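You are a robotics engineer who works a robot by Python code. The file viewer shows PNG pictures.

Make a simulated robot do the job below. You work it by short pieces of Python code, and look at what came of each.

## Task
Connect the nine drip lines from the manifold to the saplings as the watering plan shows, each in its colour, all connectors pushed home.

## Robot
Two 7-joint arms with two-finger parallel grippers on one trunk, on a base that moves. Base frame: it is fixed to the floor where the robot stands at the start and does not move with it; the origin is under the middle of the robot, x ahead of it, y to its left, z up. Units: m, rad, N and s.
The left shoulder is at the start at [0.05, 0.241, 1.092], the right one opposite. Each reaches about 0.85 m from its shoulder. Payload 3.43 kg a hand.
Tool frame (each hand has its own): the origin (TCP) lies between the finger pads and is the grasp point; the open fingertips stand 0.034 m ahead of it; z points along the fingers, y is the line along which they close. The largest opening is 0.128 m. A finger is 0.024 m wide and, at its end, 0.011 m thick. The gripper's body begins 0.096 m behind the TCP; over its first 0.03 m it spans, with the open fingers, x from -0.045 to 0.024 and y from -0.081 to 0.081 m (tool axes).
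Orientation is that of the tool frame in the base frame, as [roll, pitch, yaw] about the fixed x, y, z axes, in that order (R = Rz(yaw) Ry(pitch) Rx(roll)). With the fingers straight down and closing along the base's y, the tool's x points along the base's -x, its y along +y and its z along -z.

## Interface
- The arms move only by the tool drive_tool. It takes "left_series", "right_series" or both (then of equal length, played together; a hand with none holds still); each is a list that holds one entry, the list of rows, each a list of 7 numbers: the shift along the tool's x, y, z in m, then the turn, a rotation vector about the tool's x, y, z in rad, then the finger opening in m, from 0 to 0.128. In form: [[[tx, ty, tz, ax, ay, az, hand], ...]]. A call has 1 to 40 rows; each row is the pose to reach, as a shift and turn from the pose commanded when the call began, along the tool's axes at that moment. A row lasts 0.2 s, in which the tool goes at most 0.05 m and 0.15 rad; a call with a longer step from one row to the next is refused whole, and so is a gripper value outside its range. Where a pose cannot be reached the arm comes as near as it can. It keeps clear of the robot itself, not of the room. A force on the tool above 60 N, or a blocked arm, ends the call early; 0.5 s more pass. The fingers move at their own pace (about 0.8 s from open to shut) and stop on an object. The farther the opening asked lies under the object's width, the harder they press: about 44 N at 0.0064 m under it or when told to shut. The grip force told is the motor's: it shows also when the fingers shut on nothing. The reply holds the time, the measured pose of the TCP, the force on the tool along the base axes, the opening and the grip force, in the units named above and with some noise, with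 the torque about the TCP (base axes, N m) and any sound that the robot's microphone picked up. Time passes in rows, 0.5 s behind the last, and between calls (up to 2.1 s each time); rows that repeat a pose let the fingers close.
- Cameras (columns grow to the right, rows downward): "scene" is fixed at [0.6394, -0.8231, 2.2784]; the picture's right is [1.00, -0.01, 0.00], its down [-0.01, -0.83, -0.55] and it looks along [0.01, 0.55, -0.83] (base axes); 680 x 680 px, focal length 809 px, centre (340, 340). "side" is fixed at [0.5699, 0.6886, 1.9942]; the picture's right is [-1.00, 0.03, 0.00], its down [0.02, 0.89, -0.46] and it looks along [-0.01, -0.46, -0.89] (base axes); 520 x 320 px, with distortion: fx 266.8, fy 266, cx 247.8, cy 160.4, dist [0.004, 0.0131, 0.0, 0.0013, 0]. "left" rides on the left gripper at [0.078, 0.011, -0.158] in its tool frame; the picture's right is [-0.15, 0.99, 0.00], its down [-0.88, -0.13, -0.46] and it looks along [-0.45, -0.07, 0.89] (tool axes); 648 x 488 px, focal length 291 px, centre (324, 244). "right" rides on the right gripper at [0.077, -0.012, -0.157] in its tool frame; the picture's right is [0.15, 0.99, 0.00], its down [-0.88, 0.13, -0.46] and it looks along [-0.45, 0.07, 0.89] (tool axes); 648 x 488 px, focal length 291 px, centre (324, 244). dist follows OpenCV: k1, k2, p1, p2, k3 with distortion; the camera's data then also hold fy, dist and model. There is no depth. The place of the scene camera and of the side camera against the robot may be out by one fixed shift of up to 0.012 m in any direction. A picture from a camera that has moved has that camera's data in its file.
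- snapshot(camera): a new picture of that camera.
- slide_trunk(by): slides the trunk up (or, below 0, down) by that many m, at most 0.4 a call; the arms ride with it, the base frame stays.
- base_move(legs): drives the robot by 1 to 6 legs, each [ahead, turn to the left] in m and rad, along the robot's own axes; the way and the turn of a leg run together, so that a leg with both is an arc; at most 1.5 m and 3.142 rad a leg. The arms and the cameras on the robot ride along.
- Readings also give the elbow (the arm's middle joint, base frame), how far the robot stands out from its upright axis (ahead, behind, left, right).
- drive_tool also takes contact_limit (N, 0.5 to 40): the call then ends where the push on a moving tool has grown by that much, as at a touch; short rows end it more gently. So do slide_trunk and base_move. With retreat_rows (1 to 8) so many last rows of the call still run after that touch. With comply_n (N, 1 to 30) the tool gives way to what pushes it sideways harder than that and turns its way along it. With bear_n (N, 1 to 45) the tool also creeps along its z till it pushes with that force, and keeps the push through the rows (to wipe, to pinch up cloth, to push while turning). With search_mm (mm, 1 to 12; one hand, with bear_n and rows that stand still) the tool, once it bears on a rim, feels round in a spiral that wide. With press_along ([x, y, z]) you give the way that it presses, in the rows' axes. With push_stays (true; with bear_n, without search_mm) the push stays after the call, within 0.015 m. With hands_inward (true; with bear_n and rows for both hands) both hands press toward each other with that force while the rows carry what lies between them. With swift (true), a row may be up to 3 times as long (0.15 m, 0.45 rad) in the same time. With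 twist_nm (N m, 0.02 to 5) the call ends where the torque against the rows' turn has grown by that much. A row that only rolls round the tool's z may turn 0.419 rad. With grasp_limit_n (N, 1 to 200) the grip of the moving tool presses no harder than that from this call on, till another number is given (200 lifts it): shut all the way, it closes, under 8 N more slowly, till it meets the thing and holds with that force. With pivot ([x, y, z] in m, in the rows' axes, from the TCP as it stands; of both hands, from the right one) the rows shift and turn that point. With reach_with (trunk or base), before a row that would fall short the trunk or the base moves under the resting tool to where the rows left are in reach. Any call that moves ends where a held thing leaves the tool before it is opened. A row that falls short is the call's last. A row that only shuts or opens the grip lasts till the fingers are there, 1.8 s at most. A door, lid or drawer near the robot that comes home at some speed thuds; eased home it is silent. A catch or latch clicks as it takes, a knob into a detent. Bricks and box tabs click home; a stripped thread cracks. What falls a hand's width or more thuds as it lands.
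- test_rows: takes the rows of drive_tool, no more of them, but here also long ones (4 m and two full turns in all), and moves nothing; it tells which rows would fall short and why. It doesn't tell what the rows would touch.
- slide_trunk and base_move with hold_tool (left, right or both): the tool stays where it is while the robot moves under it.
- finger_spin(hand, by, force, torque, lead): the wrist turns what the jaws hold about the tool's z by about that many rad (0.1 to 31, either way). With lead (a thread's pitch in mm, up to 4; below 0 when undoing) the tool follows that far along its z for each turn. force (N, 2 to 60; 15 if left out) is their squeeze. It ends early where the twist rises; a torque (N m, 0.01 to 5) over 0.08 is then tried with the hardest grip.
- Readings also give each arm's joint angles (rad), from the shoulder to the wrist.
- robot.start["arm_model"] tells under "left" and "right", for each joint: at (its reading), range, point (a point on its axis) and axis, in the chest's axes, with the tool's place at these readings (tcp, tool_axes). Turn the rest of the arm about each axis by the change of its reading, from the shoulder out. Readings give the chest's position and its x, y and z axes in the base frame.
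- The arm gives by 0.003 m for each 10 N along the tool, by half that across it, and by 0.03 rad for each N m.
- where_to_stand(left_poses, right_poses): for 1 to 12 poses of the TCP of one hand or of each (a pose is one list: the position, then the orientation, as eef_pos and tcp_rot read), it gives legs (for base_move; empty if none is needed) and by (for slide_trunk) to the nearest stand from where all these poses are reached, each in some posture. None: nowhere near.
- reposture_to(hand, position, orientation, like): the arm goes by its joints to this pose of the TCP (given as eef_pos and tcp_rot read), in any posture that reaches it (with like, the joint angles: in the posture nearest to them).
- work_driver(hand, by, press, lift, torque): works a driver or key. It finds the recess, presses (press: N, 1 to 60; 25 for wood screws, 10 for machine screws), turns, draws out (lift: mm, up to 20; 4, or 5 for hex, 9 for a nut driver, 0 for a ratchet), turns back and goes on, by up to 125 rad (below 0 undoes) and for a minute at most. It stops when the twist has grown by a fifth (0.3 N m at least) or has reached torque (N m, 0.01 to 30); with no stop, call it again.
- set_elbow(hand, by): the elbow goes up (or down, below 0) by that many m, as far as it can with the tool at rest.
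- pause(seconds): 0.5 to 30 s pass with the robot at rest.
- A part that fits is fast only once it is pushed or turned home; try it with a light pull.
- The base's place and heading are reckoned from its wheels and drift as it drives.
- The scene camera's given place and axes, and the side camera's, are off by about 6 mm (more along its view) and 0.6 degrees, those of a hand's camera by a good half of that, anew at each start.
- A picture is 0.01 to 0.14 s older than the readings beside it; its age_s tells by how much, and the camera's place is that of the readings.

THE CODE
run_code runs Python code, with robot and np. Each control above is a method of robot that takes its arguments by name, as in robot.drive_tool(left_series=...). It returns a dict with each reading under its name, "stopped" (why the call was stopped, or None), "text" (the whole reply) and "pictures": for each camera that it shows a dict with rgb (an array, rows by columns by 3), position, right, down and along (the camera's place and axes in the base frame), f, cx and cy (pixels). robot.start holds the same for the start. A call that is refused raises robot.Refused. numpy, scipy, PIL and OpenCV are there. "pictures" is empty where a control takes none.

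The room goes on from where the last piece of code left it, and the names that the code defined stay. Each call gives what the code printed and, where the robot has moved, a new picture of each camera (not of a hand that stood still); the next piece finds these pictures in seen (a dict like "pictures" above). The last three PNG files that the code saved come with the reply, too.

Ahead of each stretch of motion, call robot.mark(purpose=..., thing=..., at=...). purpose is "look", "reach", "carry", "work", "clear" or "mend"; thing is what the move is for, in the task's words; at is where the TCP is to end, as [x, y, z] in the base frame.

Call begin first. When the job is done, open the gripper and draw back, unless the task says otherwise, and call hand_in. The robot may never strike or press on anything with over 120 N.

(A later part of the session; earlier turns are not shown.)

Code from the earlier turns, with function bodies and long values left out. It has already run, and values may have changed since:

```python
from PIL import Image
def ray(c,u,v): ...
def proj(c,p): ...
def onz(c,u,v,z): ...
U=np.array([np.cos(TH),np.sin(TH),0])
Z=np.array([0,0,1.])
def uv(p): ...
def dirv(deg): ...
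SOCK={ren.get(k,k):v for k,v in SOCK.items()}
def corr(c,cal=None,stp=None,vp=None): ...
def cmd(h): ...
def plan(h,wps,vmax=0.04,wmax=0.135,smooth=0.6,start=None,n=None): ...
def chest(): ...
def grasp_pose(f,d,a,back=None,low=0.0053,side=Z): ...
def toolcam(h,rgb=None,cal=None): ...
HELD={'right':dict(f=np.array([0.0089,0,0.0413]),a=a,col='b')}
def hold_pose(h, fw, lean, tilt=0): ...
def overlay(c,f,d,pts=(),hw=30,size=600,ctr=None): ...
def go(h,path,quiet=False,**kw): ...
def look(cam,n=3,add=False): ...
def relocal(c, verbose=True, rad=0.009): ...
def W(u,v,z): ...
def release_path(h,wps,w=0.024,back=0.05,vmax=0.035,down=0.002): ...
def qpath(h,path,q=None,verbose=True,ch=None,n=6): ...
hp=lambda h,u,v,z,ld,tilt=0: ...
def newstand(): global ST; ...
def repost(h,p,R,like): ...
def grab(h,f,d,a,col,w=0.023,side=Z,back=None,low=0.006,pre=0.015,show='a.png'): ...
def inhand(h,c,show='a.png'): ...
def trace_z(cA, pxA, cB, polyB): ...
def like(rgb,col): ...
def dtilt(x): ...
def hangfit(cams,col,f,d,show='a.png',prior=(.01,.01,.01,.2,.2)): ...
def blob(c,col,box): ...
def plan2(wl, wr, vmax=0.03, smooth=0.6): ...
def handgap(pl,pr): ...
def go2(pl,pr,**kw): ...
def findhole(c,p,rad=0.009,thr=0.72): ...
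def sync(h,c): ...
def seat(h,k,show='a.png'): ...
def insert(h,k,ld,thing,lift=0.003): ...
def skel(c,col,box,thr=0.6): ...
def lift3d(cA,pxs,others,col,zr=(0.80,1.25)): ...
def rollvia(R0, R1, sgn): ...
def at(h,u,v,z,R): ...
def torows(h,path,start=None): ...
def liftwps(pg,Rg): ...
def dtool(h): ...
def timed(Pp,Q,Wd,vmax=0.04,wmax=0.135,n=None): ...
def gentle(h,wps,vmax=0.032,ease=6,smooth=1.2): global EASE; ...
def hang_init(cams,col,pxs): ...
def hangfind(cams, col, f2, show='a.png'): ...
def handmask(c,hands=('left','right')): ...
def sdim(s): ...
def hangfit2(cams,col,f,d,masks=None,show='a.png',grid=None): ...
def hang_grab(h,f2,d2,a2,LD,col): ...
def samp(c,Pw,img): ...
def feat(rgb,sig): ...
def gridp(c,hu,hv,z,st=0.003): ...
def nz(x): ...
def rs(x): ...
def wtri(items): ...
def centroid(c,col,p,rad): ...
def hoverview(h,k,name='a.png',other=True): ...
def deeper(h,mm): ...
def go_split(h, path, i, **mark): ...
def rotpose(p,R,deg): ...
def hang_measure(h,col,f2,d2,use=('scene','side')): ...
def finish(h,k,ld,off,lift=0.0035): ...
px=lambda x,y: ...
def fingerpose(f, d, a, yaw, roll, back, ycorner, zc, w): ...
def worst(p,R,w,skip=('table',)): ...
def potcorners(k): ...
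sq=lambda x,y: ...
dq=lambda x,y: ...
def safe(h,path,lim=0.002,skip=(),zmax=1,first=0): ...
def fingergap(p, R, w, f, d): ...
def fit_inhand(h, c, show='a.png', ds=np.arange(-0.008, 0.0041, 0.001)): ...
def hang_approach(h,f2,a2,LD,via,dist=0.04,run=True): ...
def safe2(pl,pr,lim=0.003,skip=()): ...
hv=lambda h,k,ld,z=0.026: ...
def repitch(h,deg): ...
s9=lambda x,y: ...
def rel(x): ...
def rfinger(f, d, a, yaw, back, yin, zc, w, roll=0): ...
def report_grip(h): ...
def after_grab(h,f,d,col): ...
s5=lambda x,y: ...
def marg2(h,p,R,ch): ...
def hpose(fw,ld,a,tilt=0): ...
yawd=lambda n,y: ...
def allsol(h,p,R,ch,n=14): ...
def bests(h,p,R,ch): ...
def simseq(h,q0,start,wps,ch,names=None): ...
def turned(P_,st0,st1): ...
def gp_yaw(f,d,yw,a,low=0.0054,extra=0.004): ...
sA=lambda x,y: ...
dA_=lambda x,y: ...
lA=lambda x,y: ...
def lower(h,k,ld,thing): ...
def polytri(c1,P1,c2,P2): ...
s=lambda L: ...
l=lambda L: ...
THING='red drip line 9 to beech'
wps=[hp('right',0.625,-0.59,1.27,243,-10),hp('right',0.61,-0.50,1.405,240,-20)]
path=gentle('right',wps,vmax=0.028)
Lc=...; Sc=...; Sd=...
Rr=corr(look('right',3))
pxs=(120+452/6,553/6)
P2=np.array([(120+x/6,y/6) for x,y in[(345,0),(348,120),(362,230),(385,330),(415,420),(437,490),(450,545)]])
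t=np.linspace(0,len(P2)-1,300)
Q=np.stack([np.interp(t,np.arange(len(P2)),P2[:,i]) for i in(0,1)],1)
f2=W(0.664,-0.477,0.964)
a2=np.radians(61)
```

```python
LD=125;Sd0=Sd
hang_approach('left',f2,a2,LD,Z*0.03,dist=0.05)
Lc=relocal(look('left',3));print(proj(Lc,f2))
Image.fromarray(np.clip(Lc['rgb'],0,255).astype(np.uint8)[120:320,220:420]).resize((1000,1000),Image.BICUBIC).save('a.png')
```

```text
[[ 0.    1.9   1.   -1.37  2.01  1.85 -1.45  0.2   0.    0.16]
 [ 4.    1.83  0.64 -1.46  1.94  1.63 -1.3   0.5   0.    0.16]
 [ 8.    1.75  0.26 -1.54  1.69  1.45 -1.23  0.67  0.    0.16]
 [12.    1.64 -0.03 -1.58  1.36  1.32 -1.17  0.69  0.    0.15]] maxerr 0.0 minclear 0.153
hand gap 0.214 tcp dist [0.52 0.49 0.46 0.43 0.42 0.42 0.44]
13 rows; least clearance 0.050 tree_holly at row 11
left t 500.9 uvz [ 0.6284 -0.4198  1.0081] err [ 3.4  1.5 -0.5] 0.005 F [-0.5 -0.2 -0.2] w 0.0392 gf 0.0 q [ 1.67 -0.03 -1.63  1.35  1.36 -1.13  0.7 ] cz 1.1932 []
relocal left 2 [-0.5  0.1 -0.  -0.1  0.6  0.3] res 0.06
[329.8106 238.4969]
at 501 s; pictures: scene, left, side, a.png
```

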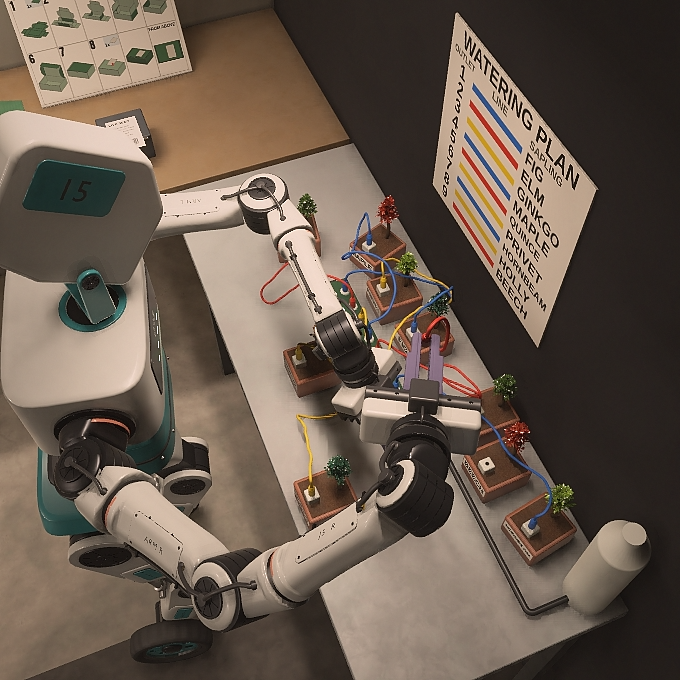

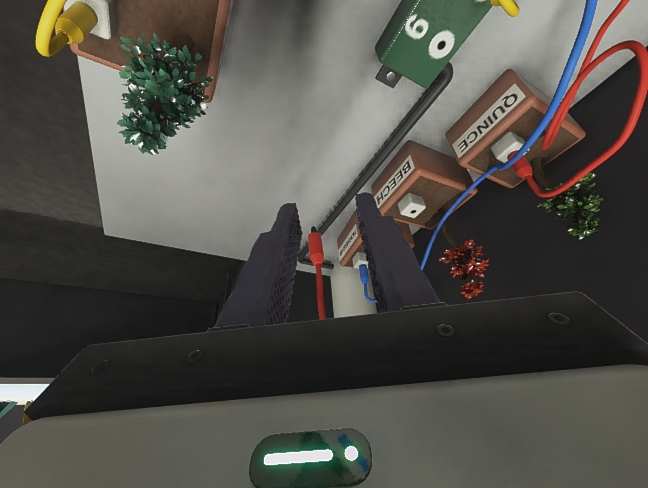

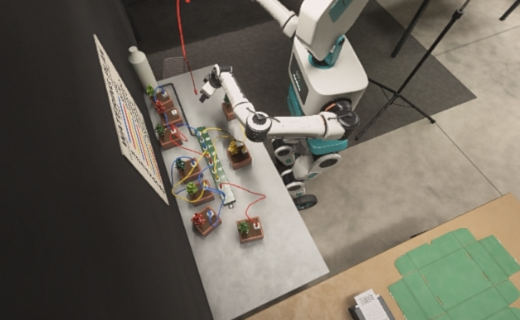

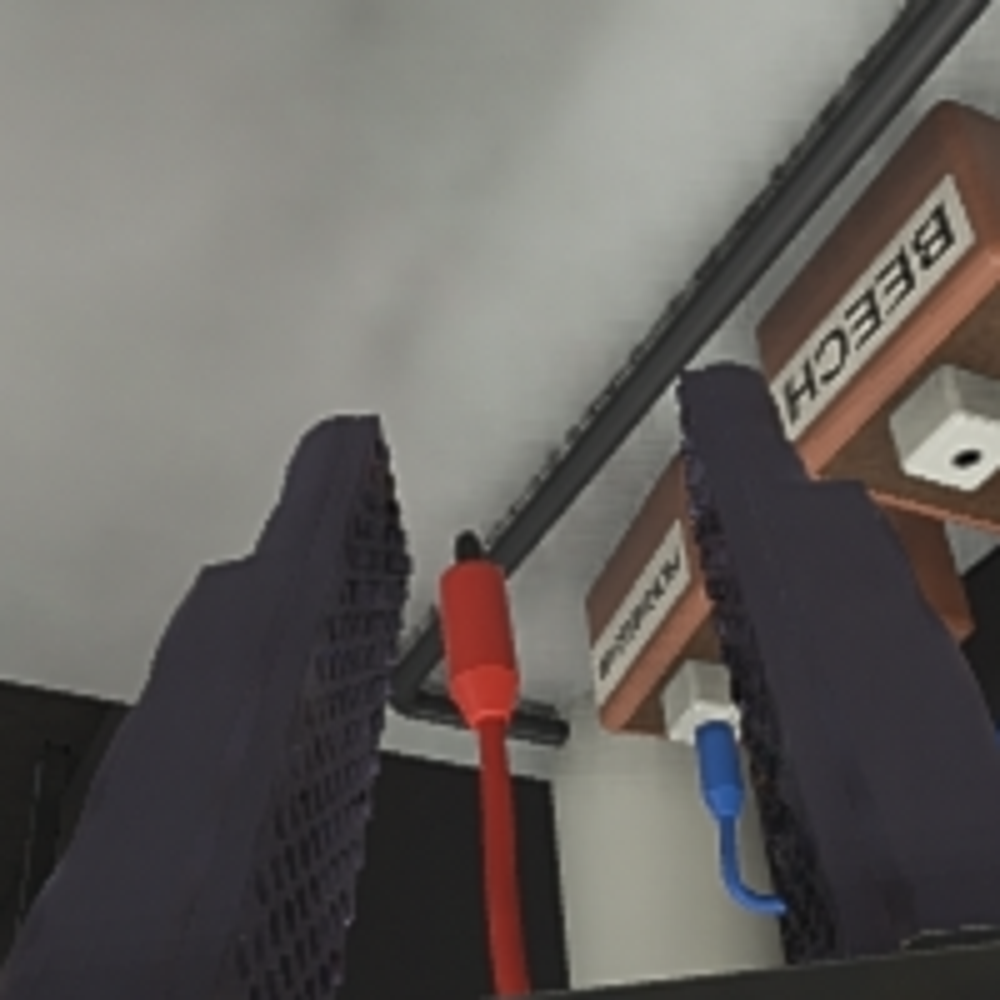

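```python
m_,e=wtri([(Lc,np.array([220+478/5-0.4,120+640/5-0.4]),0.0003),(Sd0,np.array(pxs)-0.4,0.0015)]);print(uv(m_),e)
f2,d2=hang_measure('left','r',m_-Z*0.0155,-Z,use=('side',));print(uv(d2))
```

```text
[ 0.6622 -0.5015  0.9588] [array([ 0.1, -0.1]), array([ 0. , -0.5])]
relocal left 2 [-0.5  0.1 -0.  -0.1  0.6  0.3] res 0.06
f [ 0.6612 -0.5012  0.9457] d [-0.0558 -0.005  -0.9984] scale 1.023 err 0.016
f [ 0.6604 -0.4999  0.9468] [array([-0.,  0.]), array([-0. ,  0.1])]
[-0.0558 -0.005  -0.9984]
at 501 s; pictures: b.png
```

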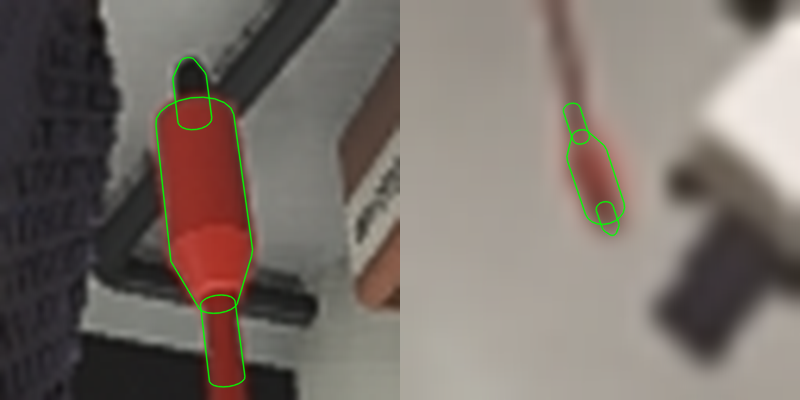

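```python
pg2,Rg2=grasp_pose(f2,d2,a2,low=0.009,side=dirv(LD))
path=plan('left',[(pg2,Rg2,0.028)],vmax=0.014)
qpath('left',path,n=3)
if safe('left',path,0.008):
    robot.mark(purpose='reach',thing=THING+', second connector',at=pg2.tolist())
    r=hang_grab('left',f2,d2,a2,LD,'r');report_grip('left')
```

```text
[[ 0.    1.65 -0.05 -1.61  1.32  1.36 -1.14  0.68  0.    0.15]
 [ 3.    1.59 -0.18 -1.56  1.07  1.36 -1.14  0.54  0.    0.14]
 [ 6.    1.54 -0.3  -1.51  0.84  1.37 -1.14  0.42  0.    0.13]] maxerr 0.0 minclear 0.13
7 rows; least clearance 0.056 tree_holly at row 0
left t 503.5 uvz [ 0.6506 -0.486   0.9859] err [-1.7 -1.1  0.1] 0.003 F [-0.   0.4  0.2] w 0.0113 gf 44.6 q [ 1.58 -0.3  -1.59  0.84  1.45 -1.1   0.43] cz 1.1947 []
relocal left 1 [-0.4 -0.3 -0.4 -0.3  1.1 -0.6] res 0.04
in hand [ 3.1089  2.0796 42.7341] 61.1
front corner behind face 3.3 off axis 12.0
low corner behind face 15.0 off axis -9.0
at 504 s; pictures: scene, left, side, a.png
```

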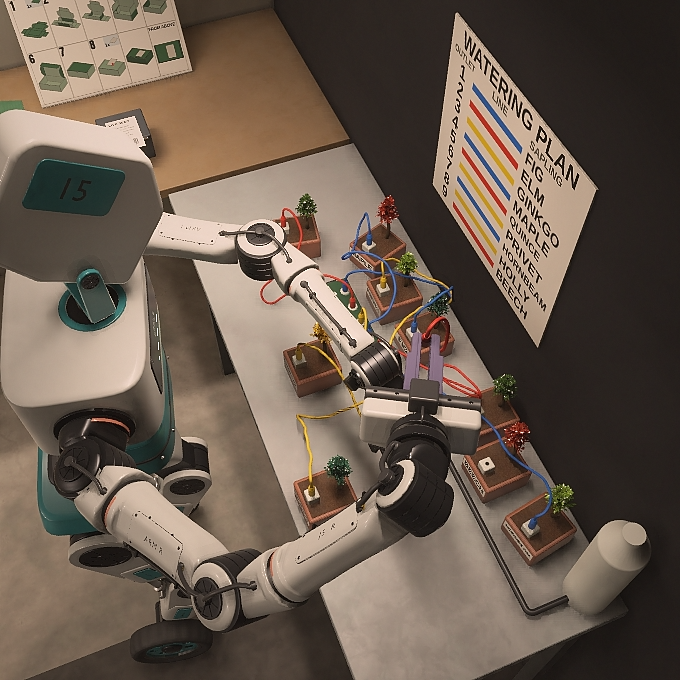

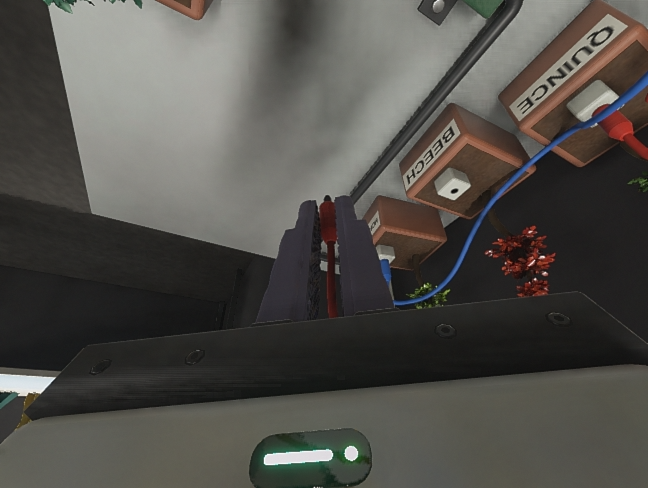

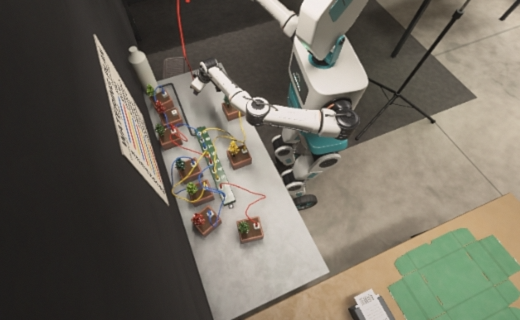

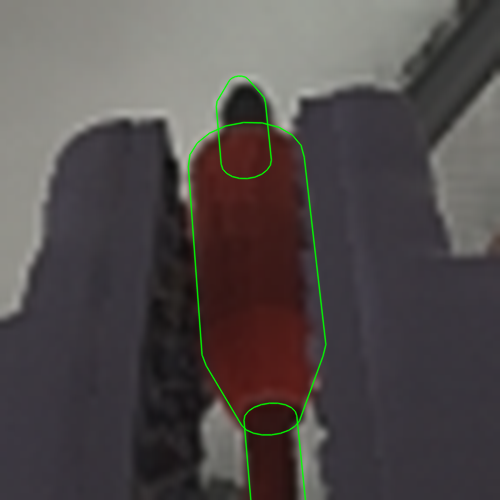

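```python
HELD['left']['f']=HELD['left']['f']-dtool('left')*0.0008
report_grip('left')
wl=[hp('left',0.69,-0.44,0.955,145),hp('left',0.712,-0.365,0.925,172),hv('left','m9',179)]
wr=[hp('right',0.64,-0.56,1.32,238,-15),hp('right',0.69,-0.62,1.18,235,-5),hp('right',0.715,-0.645,1.07,232,0)]
pl,pr=plan2(wl,wr,vmax=0.032)
print(safe2(pl,pr,skip=('manifold',)))
for (p,R,w) in pl: print(worst(p,R,0.012),end=' | ')
pR,RR,_=pr[-1];tc=toolcam('right');cam=dict(tc);
for k in('position',): cam[k]=pR+RR@tc[k]
for k in('right','down','along'): cam[k]=RR@tc[k]
print(proj(cam,SOCK['m9']+Z*0.026))
```

```text
front corner behind face 2.5 off axis 12.0
low corner behind face 14.2 off axis -9.0
left 13 rows; least 0.021 y8 at 12; last 0.021 y8
[[ 0.    1.58 -0.28 -1.59  0.89  1.41 -1.12  0.51  0.    0.13]
 [ 3.    1.61 -0.17 -1.62  1.1   1.24 -1.22  0.94  0.    0.14]
 [ 6.    1.58 -0.12 -1.64  1.17  1.13 -1.33  1.26  0.    0.14]
 [ 9.    1.51 -0.11 -1.67  1.18  1.05 -1.39  1.46  0.    0.12]
 [12.    1.42 -0.11 -1.68  1.15  0.96 -1.39  1.53  0.    0.08]] maxerr 0.0 minclear 0.084
right 13 rows; least 0.136 bottle at 12; last 0.136 bottle
[[ 0.    1.99  0.93 -1.09  1.01 -0.76  1.6   2.45  0.    0.27]
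 [ 3.    1.93  0.96 -1.23  0.91 -0.76  1.63  2.25  0.    0.27]
 [ 6.    1.86  0.93 -1.34  0.8  -0.8   1.62  2.07  0.    0.27]
 [ 9.    1.75  0.89 -1.42  0.7  -0.83  1.56  1.93  0.    0.26]
 [12.    1.65  0.85 -1.44  0.63 -0.85  1.49  1.84  0.    0.26]] maxerr 0.0 minclear 0.26
hand gap 0.182 tcp dist [0.44 0.4  0.38 0.38 0.38 0.38 0.39]
connector distance [0.45 0.4  0.37 0.36 0.36 0.36 0.37]
True
0.091 tree_holly [ 0.02  -0.057 -0.103] | 0.091 tree_holly [ 0.02  -0.076 -0.103] | 0.091 tree_holly [ 0.02  -0.076 -0.103] | 0.090 tree_holly [ 0.02  -0.076 -0.103] | 0.088 tree_holly [ 0.02  -0.076 -0.103] | 0.086 tree_holly [ 0.02  -0.076 -0.103] | 0.076 y8 [0.009 0.014 0.031] | 0.061 y8 [0.009 0.014 0.031] | 0.047 y8 [0.009 0.014 0.031] | 0.035 y8 [0.009 0.014 0.031] | 0.029 y8 [0.009 0.015 0.016] | 0.023 plug_m8 [-0.009  0.015  0.016] | 0.021 y8 [-0.009  0.016  0.001] | [429.8266 149.6423]
at 504 s; pictures: none, as the robot has not moved
```

```python
robot.mark(purpose='carry',thing='red drip line to outlet 9',at=pl[-1][0].tolist())
r=go2(pl,pr)
cL,Sc,cR=hoverview('left','m9')
```

```text
left t 506.8 uvz [ 0.6981 -0.3442  0.895 ] err [0.8 0.3 0.3] F [-0.3  0.4 -0.3] w 0.0113 q [ 1.55 -0.13 -1.87  1.15  1.15 -1.27  1.6 ]
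right t 506.8 uvz [ 0.6989 -0.6654  1.1085] err [1.2 1.6 1.4] F [-0.   0.4 -0.1] w 0.0113 q [ 1.58  0.83 -1.22  0.62 -1.02  1.54  1.88]
[]
left 2 {'m9': (1.0, 0.7), 'beech': (1.5, 0.3)}
relocal left 2 [-0.6 -0.6  0.1 -0.5  0.2 -1.5] res 0.08
f-sock [ 0.4836  0.7363 25.7924] dir [ 0.0008  0.0001 -1.    ]
relocal right 2 [-0.2  0.2 -0.2 -0.2 -0.   0.1] res 0.11
at 507 s; pictures: scene, right, left, side, a.png
```

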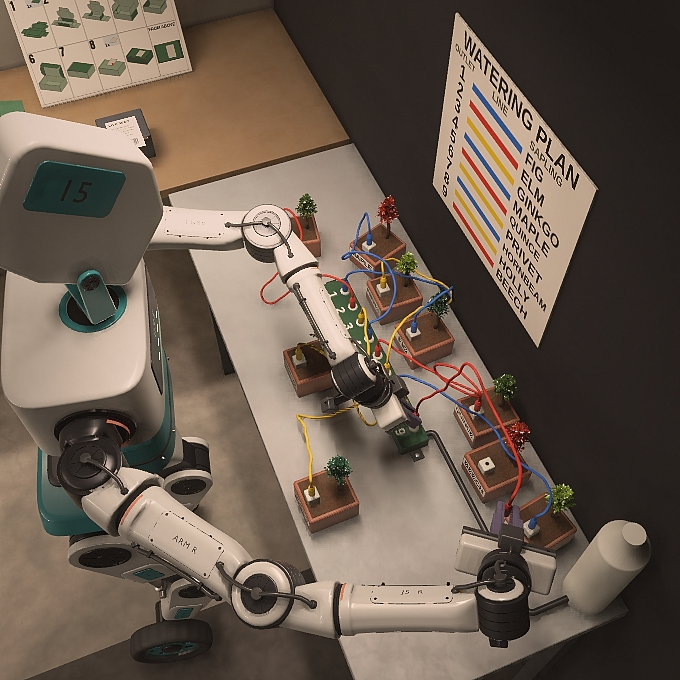

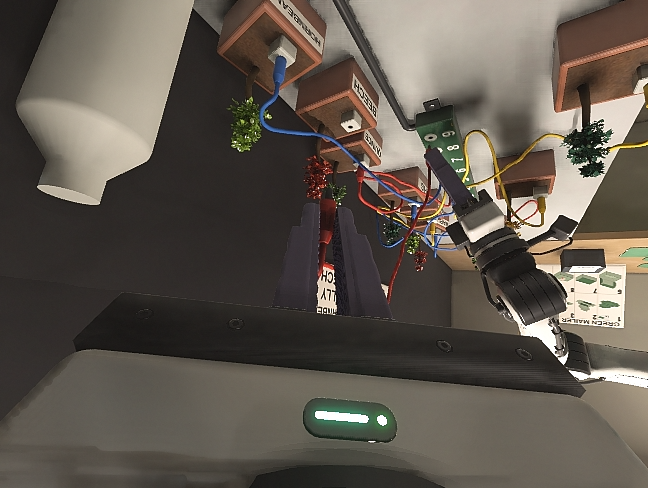

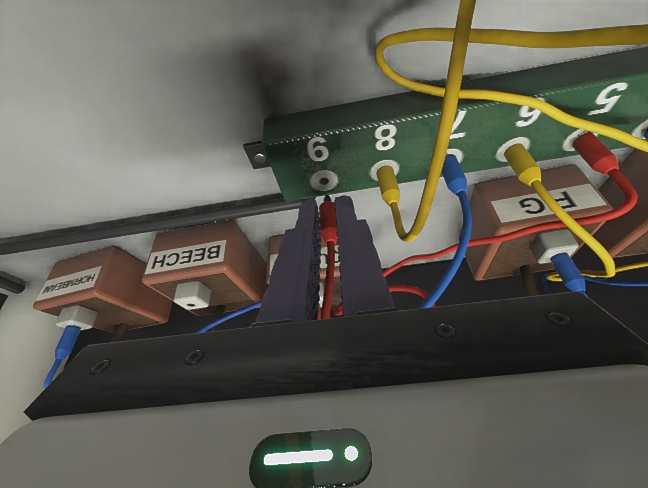

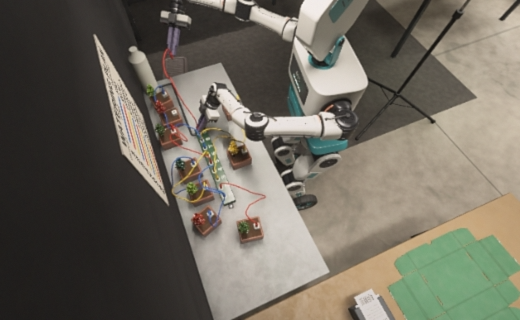

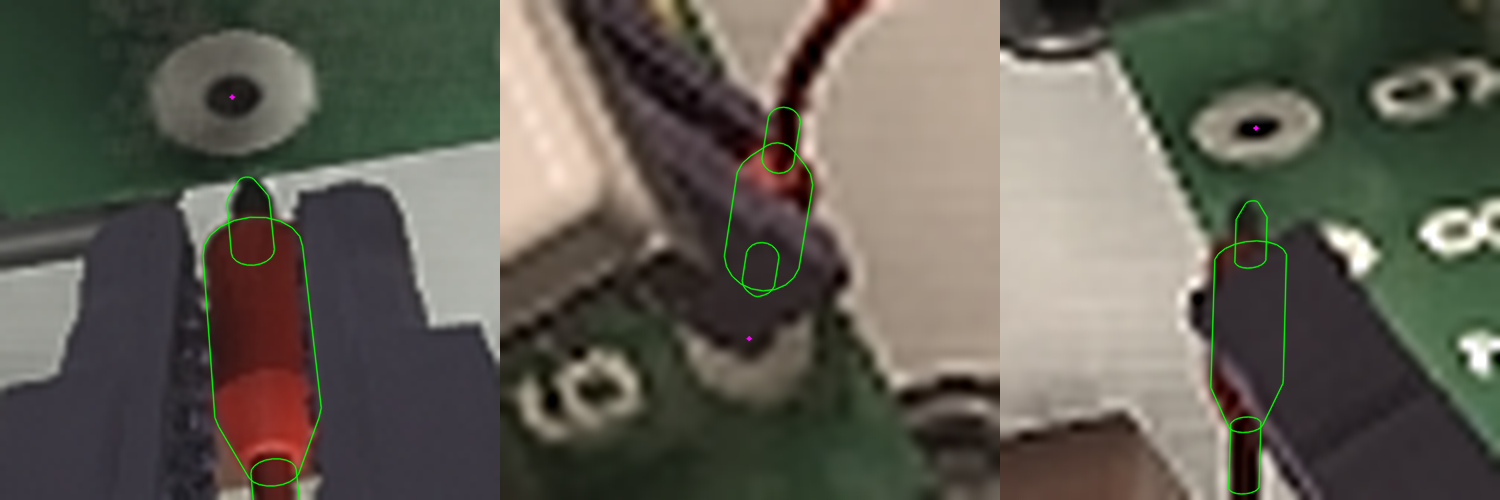

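```python
cR=relocal(look('right',10));p,R=cmd('left');fw=p+R@HELD['left']['f'];dw=R@dtool('left')
c2=dict(cR);c2['rgb']=np.clip(255*(np.clip(cR['rgb'],0,255)/255.)**0.55*1.15,0,255).astype(np.uint8)
u_,v_=proj(cR,fw);x0,y0=int(u_)-14,int(v_)-14
A=np.array(Image.fromarray(c2['rgb'][y0:y0+28,x0:x0+28]).resize((700,700),Image.BICUBIC))
Image.fromarray(np.hstack([A,overlay(c2,fw,dw,[SOCK['m9']],hw=14,size=700,ctr=fw)])).save('a.png')
print(u_,v_,proj(cR,fw+U*0.001)-[u_,v_]);print(uv(fw-SOCK['m9'])*1000)
```

```text
relocal right 2 [-0.2  0.2 -0.2 -0.2 -0.   0.1] res 0.12
429.5131421422777 150.51509249309845 [-0.5869  0.1184]
[ 0.5213  0.6884 25.8435]
at 507 s; pictures: a.png
```

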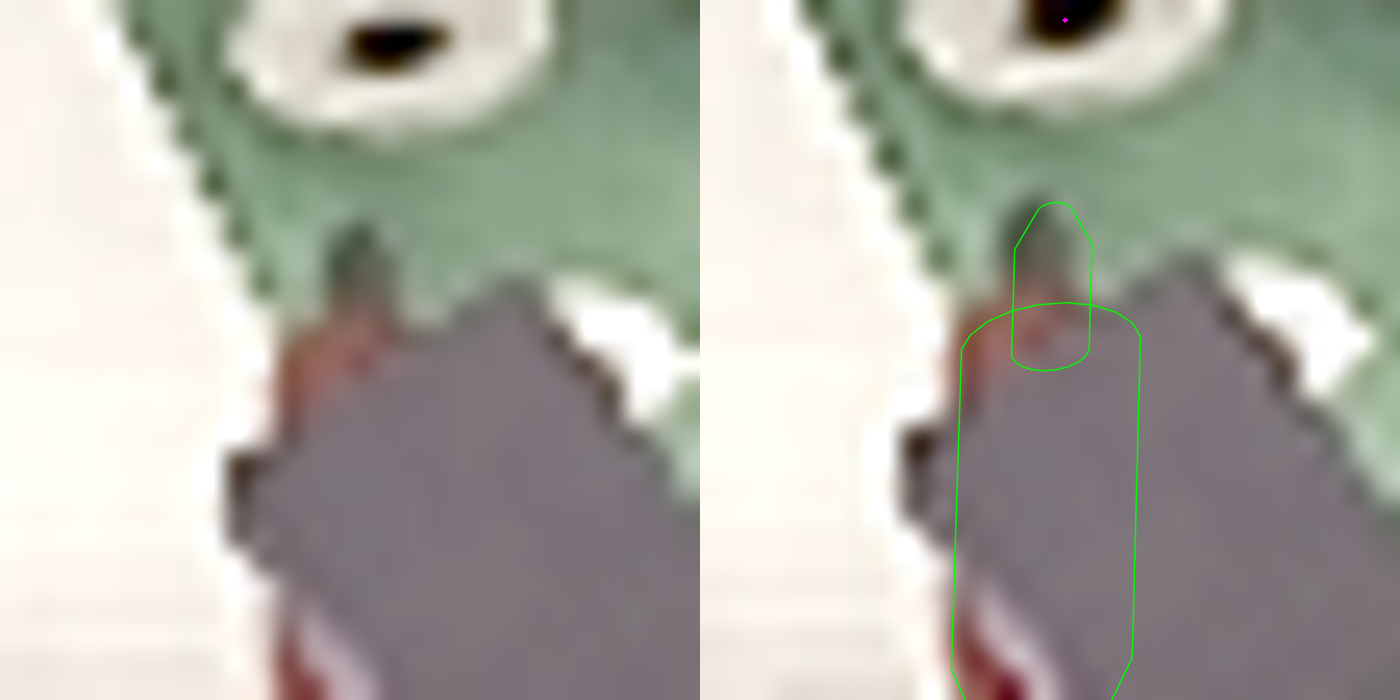

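```python
deeper('left',1.0);report_grip('left')
pi_,Ri=hold_pose('left',SOCK['m9'],179)
if safe('left',[(pi_+Z*z,Ri,0) for z in(0.02,0.01,0)],0.008,skip=('manifold','plug_m9')):
    good=insert('left','m9',179,'red drip line into outlet 9')
```

```text
front corner behind face 3.2 off axis 12.8
low corner behind face 14.8 off axis -8.2
3 rows; least clearance 0.021 y8 at row 1
left t 509.3 uvz [ 0.6952 -0.3456  0.8775] err [-1.3 -1.   3.1] 0.006 F [-2.8  1.8  3.9] w 0.0113 gf 44.1 q [ 1.51 -0.15 -1.88  1.12  1.12 -1.25  1.6 ] cz 1.1917 []
left t 512.2 uvz [ 0.696  -0.345   0.8697] err [-0.5 -0.5 -2.7] 0.005 F [-2.8  1.4 -5. ] w 0.0113 gf 43.9 q [ 1.52 -0.15 -1.9   1.12  1.13 -1.23  1.61] cz 1.1908 ['heard: snap']
seated
at 513 s; pictures: scene, left, side
```

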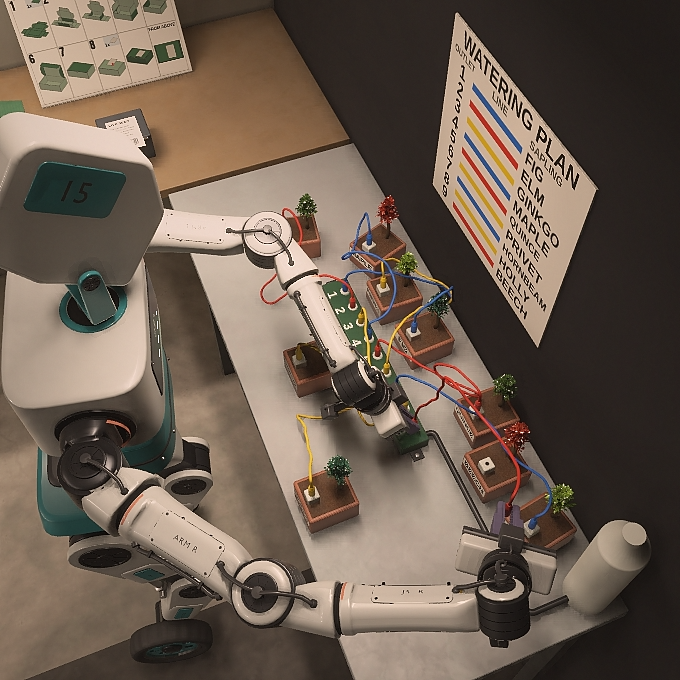

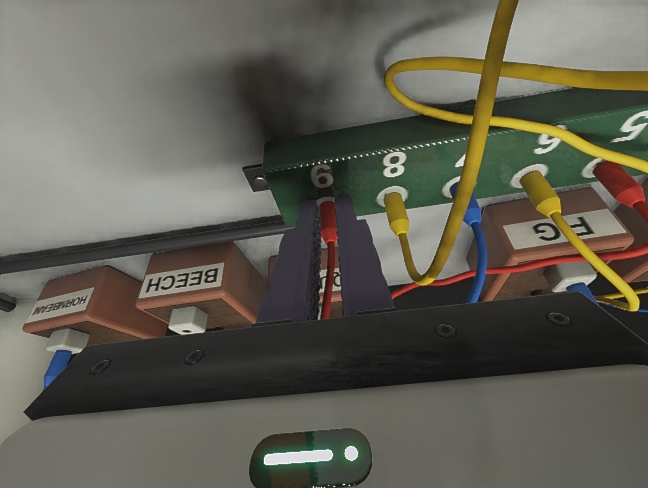

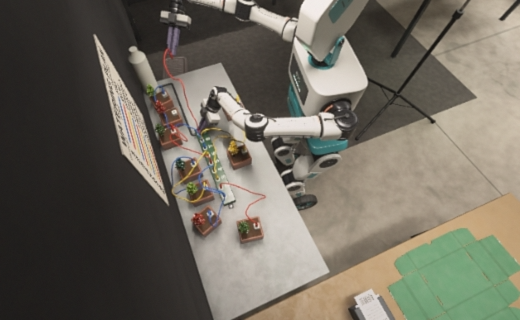

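```python
def camat(h,p,R):
    tc=toolcam(h);cam=dict(tc);cam['position']=p+R@tc['position']
    for k in('right','down','along'): cam[k]=R@tc[k]
    return cam
p0,R0=cmd('left')
for (u,v,z,ld) in[(0.64,-0.28,1.05,135),(0.66,-0.28,1.03,140),(0.66,-0.27,1.06,150),(0.68,-0.30,1.02,145)]:
    pe,Re,_=hp('left',u,v,z,ld);cam=camat('left',pe,Re);print((u,v,z,ld),proj(cam,SOCK['beech']+Z*0.02).round(0),np.linalg.norm(cam['position']-SOCK['beech']).round(2),worst(pe,Re,0.06))
Rr=relocal(look('right',5));inhand('right',Rr,'a.png')
for ld in(215,222,230):
    p,R,_=hv('right','beech',ld,0);print(ld,worst(p,R,0.012,skip=('table','cube_beech','plug_beech','pot_beech')),bests('right',p,R,chest()))
Sc=corr(look('scene',5));Image.fromarray(np.clip(Sc['rgb'],0,255).astype(np.uint8)[340:560,370:590]).resize((1100,1100),Image.BICUBIC).save('b.png')
```

```text
(0.64, -0.28, 1.05, 135) [318. 241.] 0.52 0.112 tree_ginkgo [0.009 0.038 0.031]
(0.66, -0.28, 1.03, 140) [296. 247.] 0.5 0.108 tree_ginkgo [0.009 0.039 0.016]
(0.66, -0.27, 1.06, 150) [267. 233.] 0.52 0.113 tree_ginkgo [0.009 0.038 0.031]
(0.68, -0.3, 1.02, 145) [282. 242.] 0.47 0.118 y8 [0.009 0.033 0.031]
relocal right 1 [ 0.2 -0.1 -0.1 -0.4 -0.2 -0.4] res 0.02
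215 0.033 tree_beech [-0.009 -0.014  0.031] d0.53  m0.62 c0.160 [1.5, 0.8, -1.9, 1.2, -0.7, 0.5, 2.2] m0.81 c0.158 [1.4, 0.8, -1.6, 1.2, 2.1, -0.6, -0.7]
222 0.032 tree_beech [-0.009 -0.014  0.031] d0.55  m0.78 c0.158 [1.4, 0.7, -1.8, 1.1, -0.7, 0.7, 2.0] m1.02 c0.158 [1.1, 0.7, -1.1, 1.1, 1.8, -0.9, -0.9]
230 0.030 plug_hornbeam [ 0.02  -0.076 -0.103] d0.57  m0.79 c0.143 [1.0, 0.5, -0.6, 0.8, -1.6, 1.2, 2.0] m0.67 c0.143 [1.3, 0.6, -1.4, 0.8, 2.2, -1.0, -1.2]
at 513 s; pictures: a.png, b.png
```

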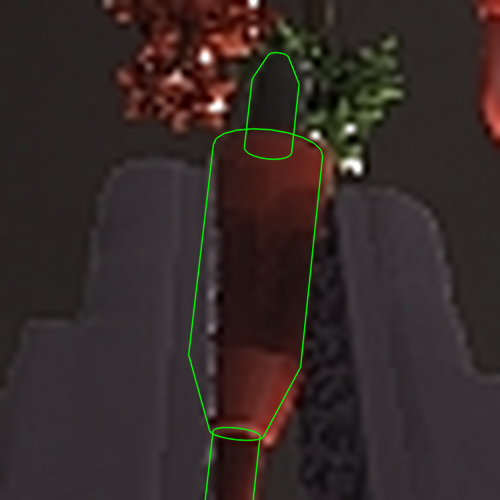

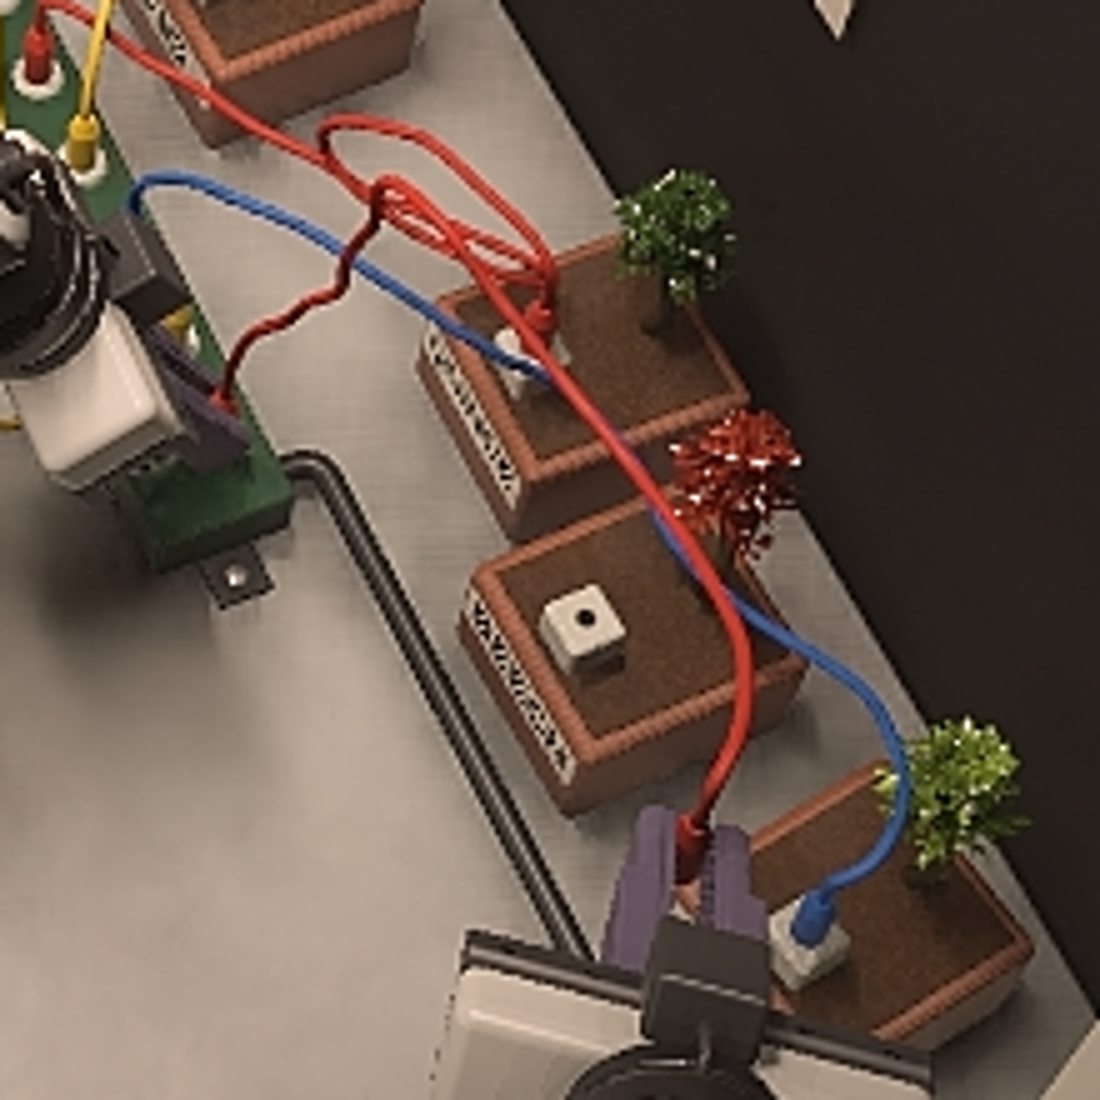

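```python
HELD['right']['f']=HELD['right']['f']*[1,0,1]+[0,0.0005,0]
pe,Re,_=hp('left',0.64,-0.28,1.05,135);pm,Rm,_=hp('left',0.675,-0.335,0.965,168)
pa=release_path('left',[(pm,Rm,0.04),(pe,Re,0.07)],w=0.022,back=0.05,down=0.0027,vmax=0.035)
for p,R,w in pa: print(worst(p,R,w,skip=('table','manifold','plug_m9')),end=' | ')
qpath('left',pa,n=4)
if safe('left',pa,0.005,skip=('manifold','plug_m9')):
    robot.mark(purpose='clear',thing='red drip line at outlet 9',at=pe.tolist())
    r=go('left',pa)
    if not r['stopped']:
        pb=gentle('right',[hp('right',0.755,-0.56,0.99,227),hp('right',0.79,-0.498,0.945,222),hv('right','beech',222)],vmax=0.03)
        qpath('right',pb,n=4);handgap(pb,[(*cmd('left'),0)]*len(pb))
        if safe('right',pb,0.008,skip=('cube_beech',)):
            robot.mark(purpose='carry',thing='red drip line to the beech',at=pb[-1][0].tolist())
            r=go('right',pb)
            cR,Sc,cL=hoverview('right','beech')
```

```text
0.016 plug_m8 [-0.009  0.02   0.016] | 0.016 plug_m8 [-0.009  0.02   0.016] | 0.017 plug_m8 [-0.009  0.019  0.031] | 0.017 y8 [-0.009  0.02   0.016] | 0.015 y8 [0.009 0.022 0.031] | 0.034 y8 [0.009 0.026 0.031] | 0.063 y8 [0.009 0.029 0.031] | 0.086 y8 [0.009 0.028 0.031] | 0.107 y8 [0.009 0.031 0.031] | 0.112 tree_ginkgo [0.009 0.04  0.016] | 0.111 tree_ginkgo [0.009 0.042 0.031] | 0.111 tree_ginkgo [0.009 0.043 0.031] | [[ 0.    1.49 -0.14 -1.86  1.12  1.09 -1.26  1.6   0.    0.07]
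 [ 3.    1.51 -0.08 -1.73  1.27  1.05 -1.4   1.61  0.    0.1 ]
 [ 7.    1.71  0.16 -1.59  1.64  1.22 -1.43  1.32  0.    0.16]
 [11.    1.79  0.42 -1.48  1.84  1.43 -1.36  0.87  0.    0.16]] maxerr 0.0 minclear 0.074
12 rows; least clearance 0.015 y8 at row 4
left t 516.3 uvz [ 0.628  -0.2659  1.0898] err [1.3 0.8 1. ] 0.005 F [ 0.6 -0.  -1. ] w 0.0696 gf 0.1 q [ 1.87  0.43 -1.58  1.84  1.48 -1.26  0.88] cz 1.1947 []
[[ 0.    1.58  0.84 -1.24  0.63 -0.99  1.52  1.87  0.    0.26]
 [ 4.    1.49  0.89 -1.29  0.86 -0.97  1.32  1.98  0.    0.23]
 [ 9.    1.36  0.82 -1.38  1.09 -1.04  0.92  2.19  0.    0.18]
 [14.    1.31  0.74 -1.43  1.07 -1.06  0.79  2.22  0.    0.17]] maxerr 0.0 minclear 0.174
hand gap 0.195 tcp dist [0.41 0.39 0.37 0.35 0.32 0.32 0.32 0.32]
15 rows; least clearance 0.020 tree_beech at row 14
right t 519.5 uvz [ 0.7781 -0.5068  0.944 ] err [2.3 0.7 0.3] 0.006 F [-0.7  0.3 -0.9] w 0.0109 gf 44.0 q [ 1.26  0.73 -1.33  1.06 -1.14  0.82  2.24] cz 1.1947 []
right 1 {'beech': (-0.5, 0.1)}
relocal right 1 [-0.3  0.1 -0.1 -0.1  0.2  0.4] res 0.02
f-sock [ 1.8804 -0.0328 26.1111] dir [-0.0012 -0.0057 -1.    ]
relocal left 1 [-0.  -0.5  0.3 -1.3 -0.7 -1.1] res 0.06
at 520 s; pictures: scene, right, left, side, a.png
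```

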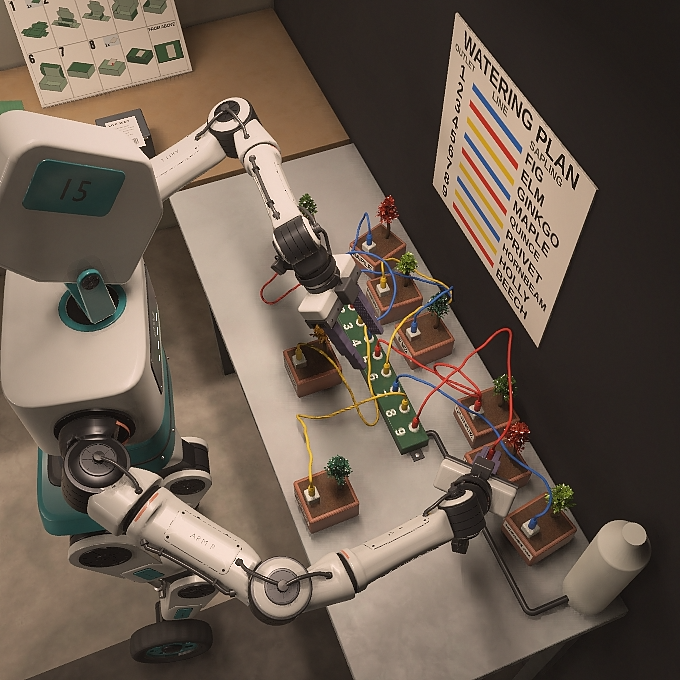

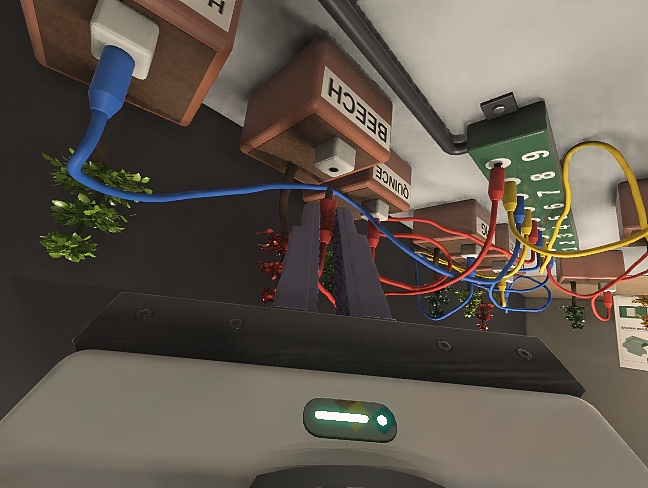

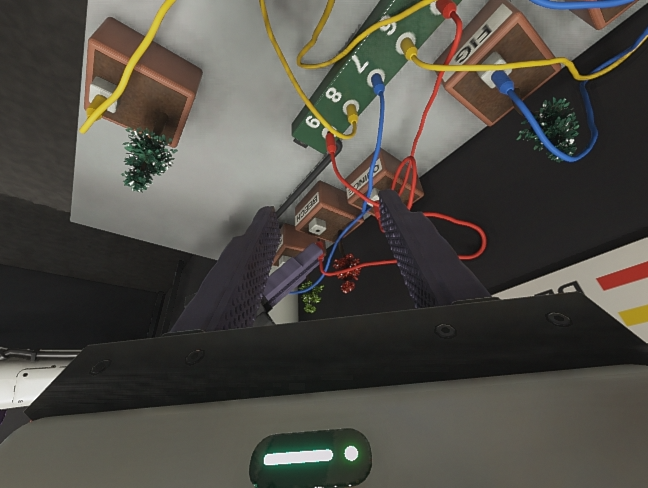

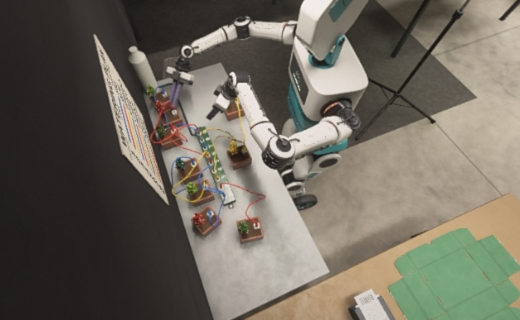

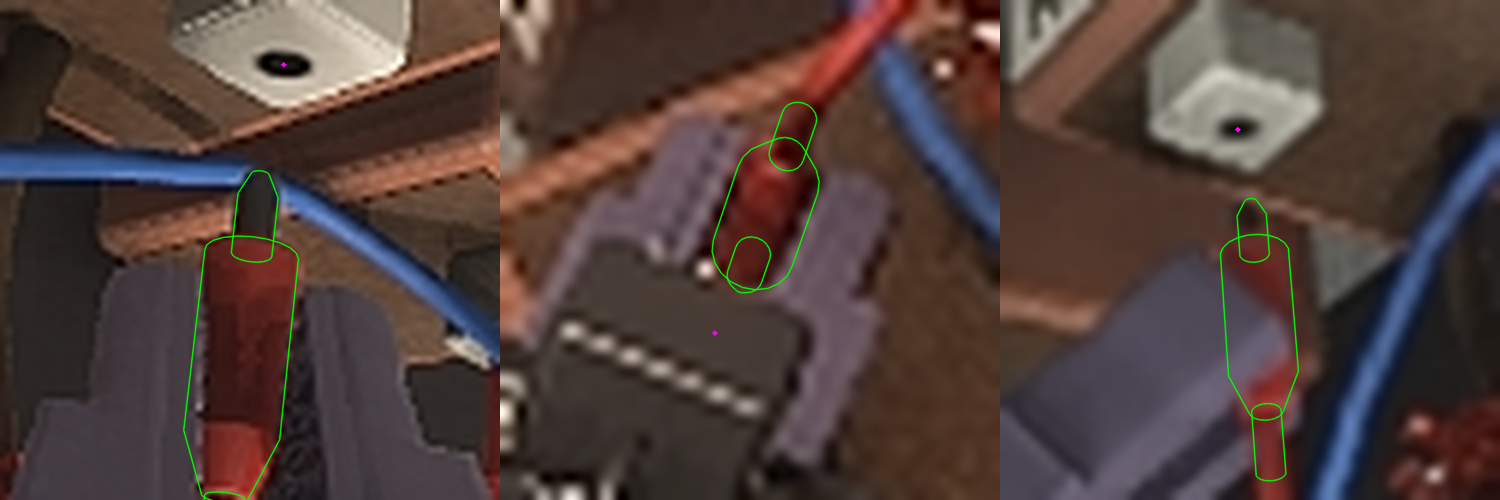

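```python
cL=relocal(look('left',10));p,R=cmd('right');fw=p+R@HELD['right']['f'];dw=R@dtool('right')
c2=dict(cL);c2['rgb']=np.clip(255*(np.clip(cL['rgb'],0,255)/255.)**0.7*1.3,0,255).astype(np.uint8)
u_,v_=proj(cL,fw);x0,y0=int(round(u_))-20,int(round(v_))-20
A=np.array(Image.fromarray(c2['rgb'][y0:y0+40,x0:x0+40]).resize((720,720),Image.BICUBIC))
Image.fromarray(np.hstack([A,overlay(c2,fw,dw,[SOCK['beech']],hw=20,size=720,ctr=fw)])).save('a.png')
print(u_,v_,proj(cL,fw+dirv(42)*0.001)-[u_,v_]);print(uv(fw-SOCK['beech'])*1000)
```

```text
relocal left 1 [-0.  -0.5  0.3 -1.3 -0.7 -1.1] res 0.06
319.10857712714477 242.8548231052963 [ 0.5708 -0.0591]
[ 2.0317  0.2113 26.1308]
at 520 s; pictures: a.png
```

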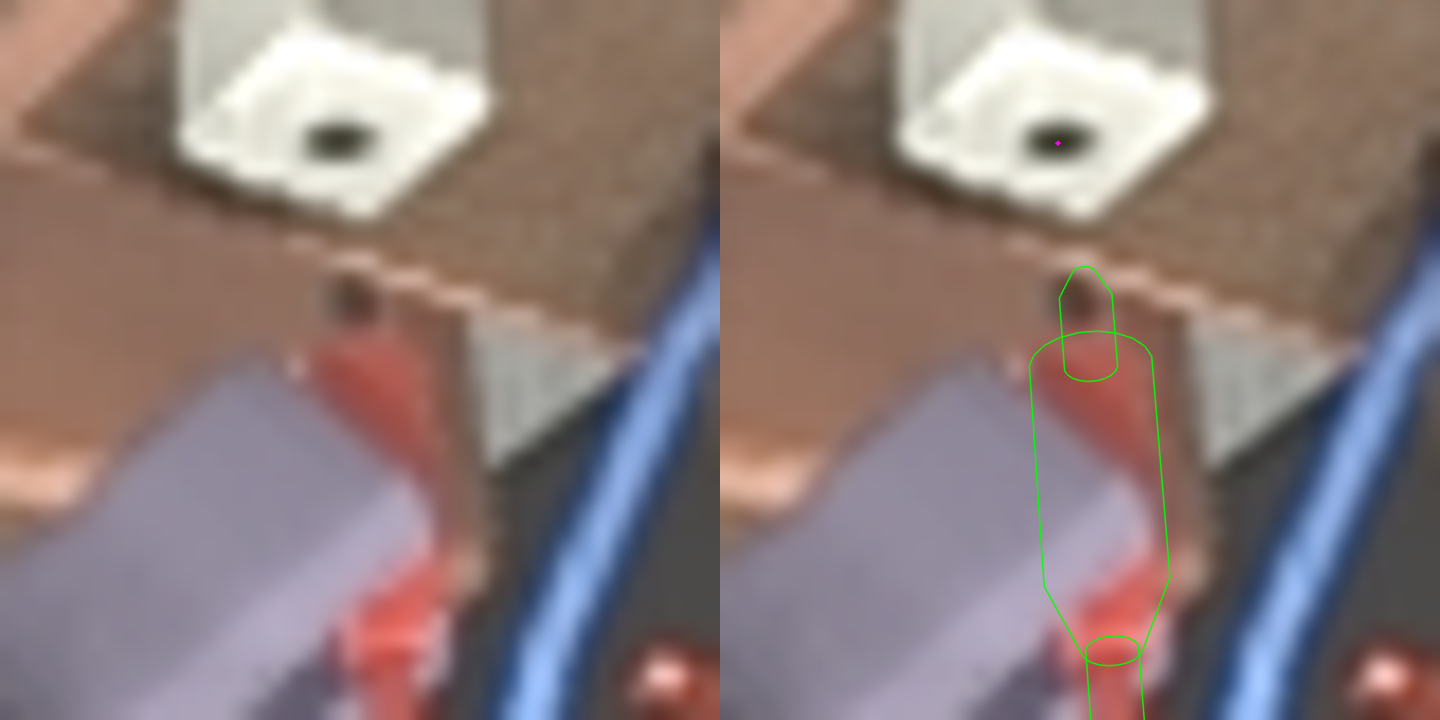

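```python
deeper('right',-0.7);report_grip('right')
pi_,Ri=hold_pose('right',SOCK['beech'],222)
if safe('right',[(pi_+Z*z,Ri,0) for z in(0.02,0.01,0)],0.008,skip=('cube_beech','plug_beech','pot_beech')):
    good=insert('right','beech',222,'red drip line into the beech',lift=0.0018)
    seat('right','beech')
```

```text
front corner behind face 5.8 off axis 8.9
low corner behind face 24.3 off axis -6.4
3 rows; least clearance 0.021 tree_beech at row 0
right t 521.4 uvz [ 0.7746 -0.5076  0.9241] err [-1.7 -0.5  1.6] 0.009 F [ 1.3 -1.7  1.9] w 0.0109 gf 44.1 q [ 1.22  0.73 -1.32  1.06 -1.13  0.79  2.2 ] cz 1.1948 []
right t 523.9 uvz [ 0.7758 -0.5078  0.9164] err [-0.4 -0.8 -2.9] 0.003 F [ 2.7  0.1 -2.8] w 0.0104 gf 43.8 q [ 1.21  0.72 -1.32  1.04 -1.12  0.8   2.19] cz 1.1947 ['heard: snap']
seated
f-sock [-1.048  -0.7757  0.3624]
at 524 s; pictures: scene, right, side, a.png
```

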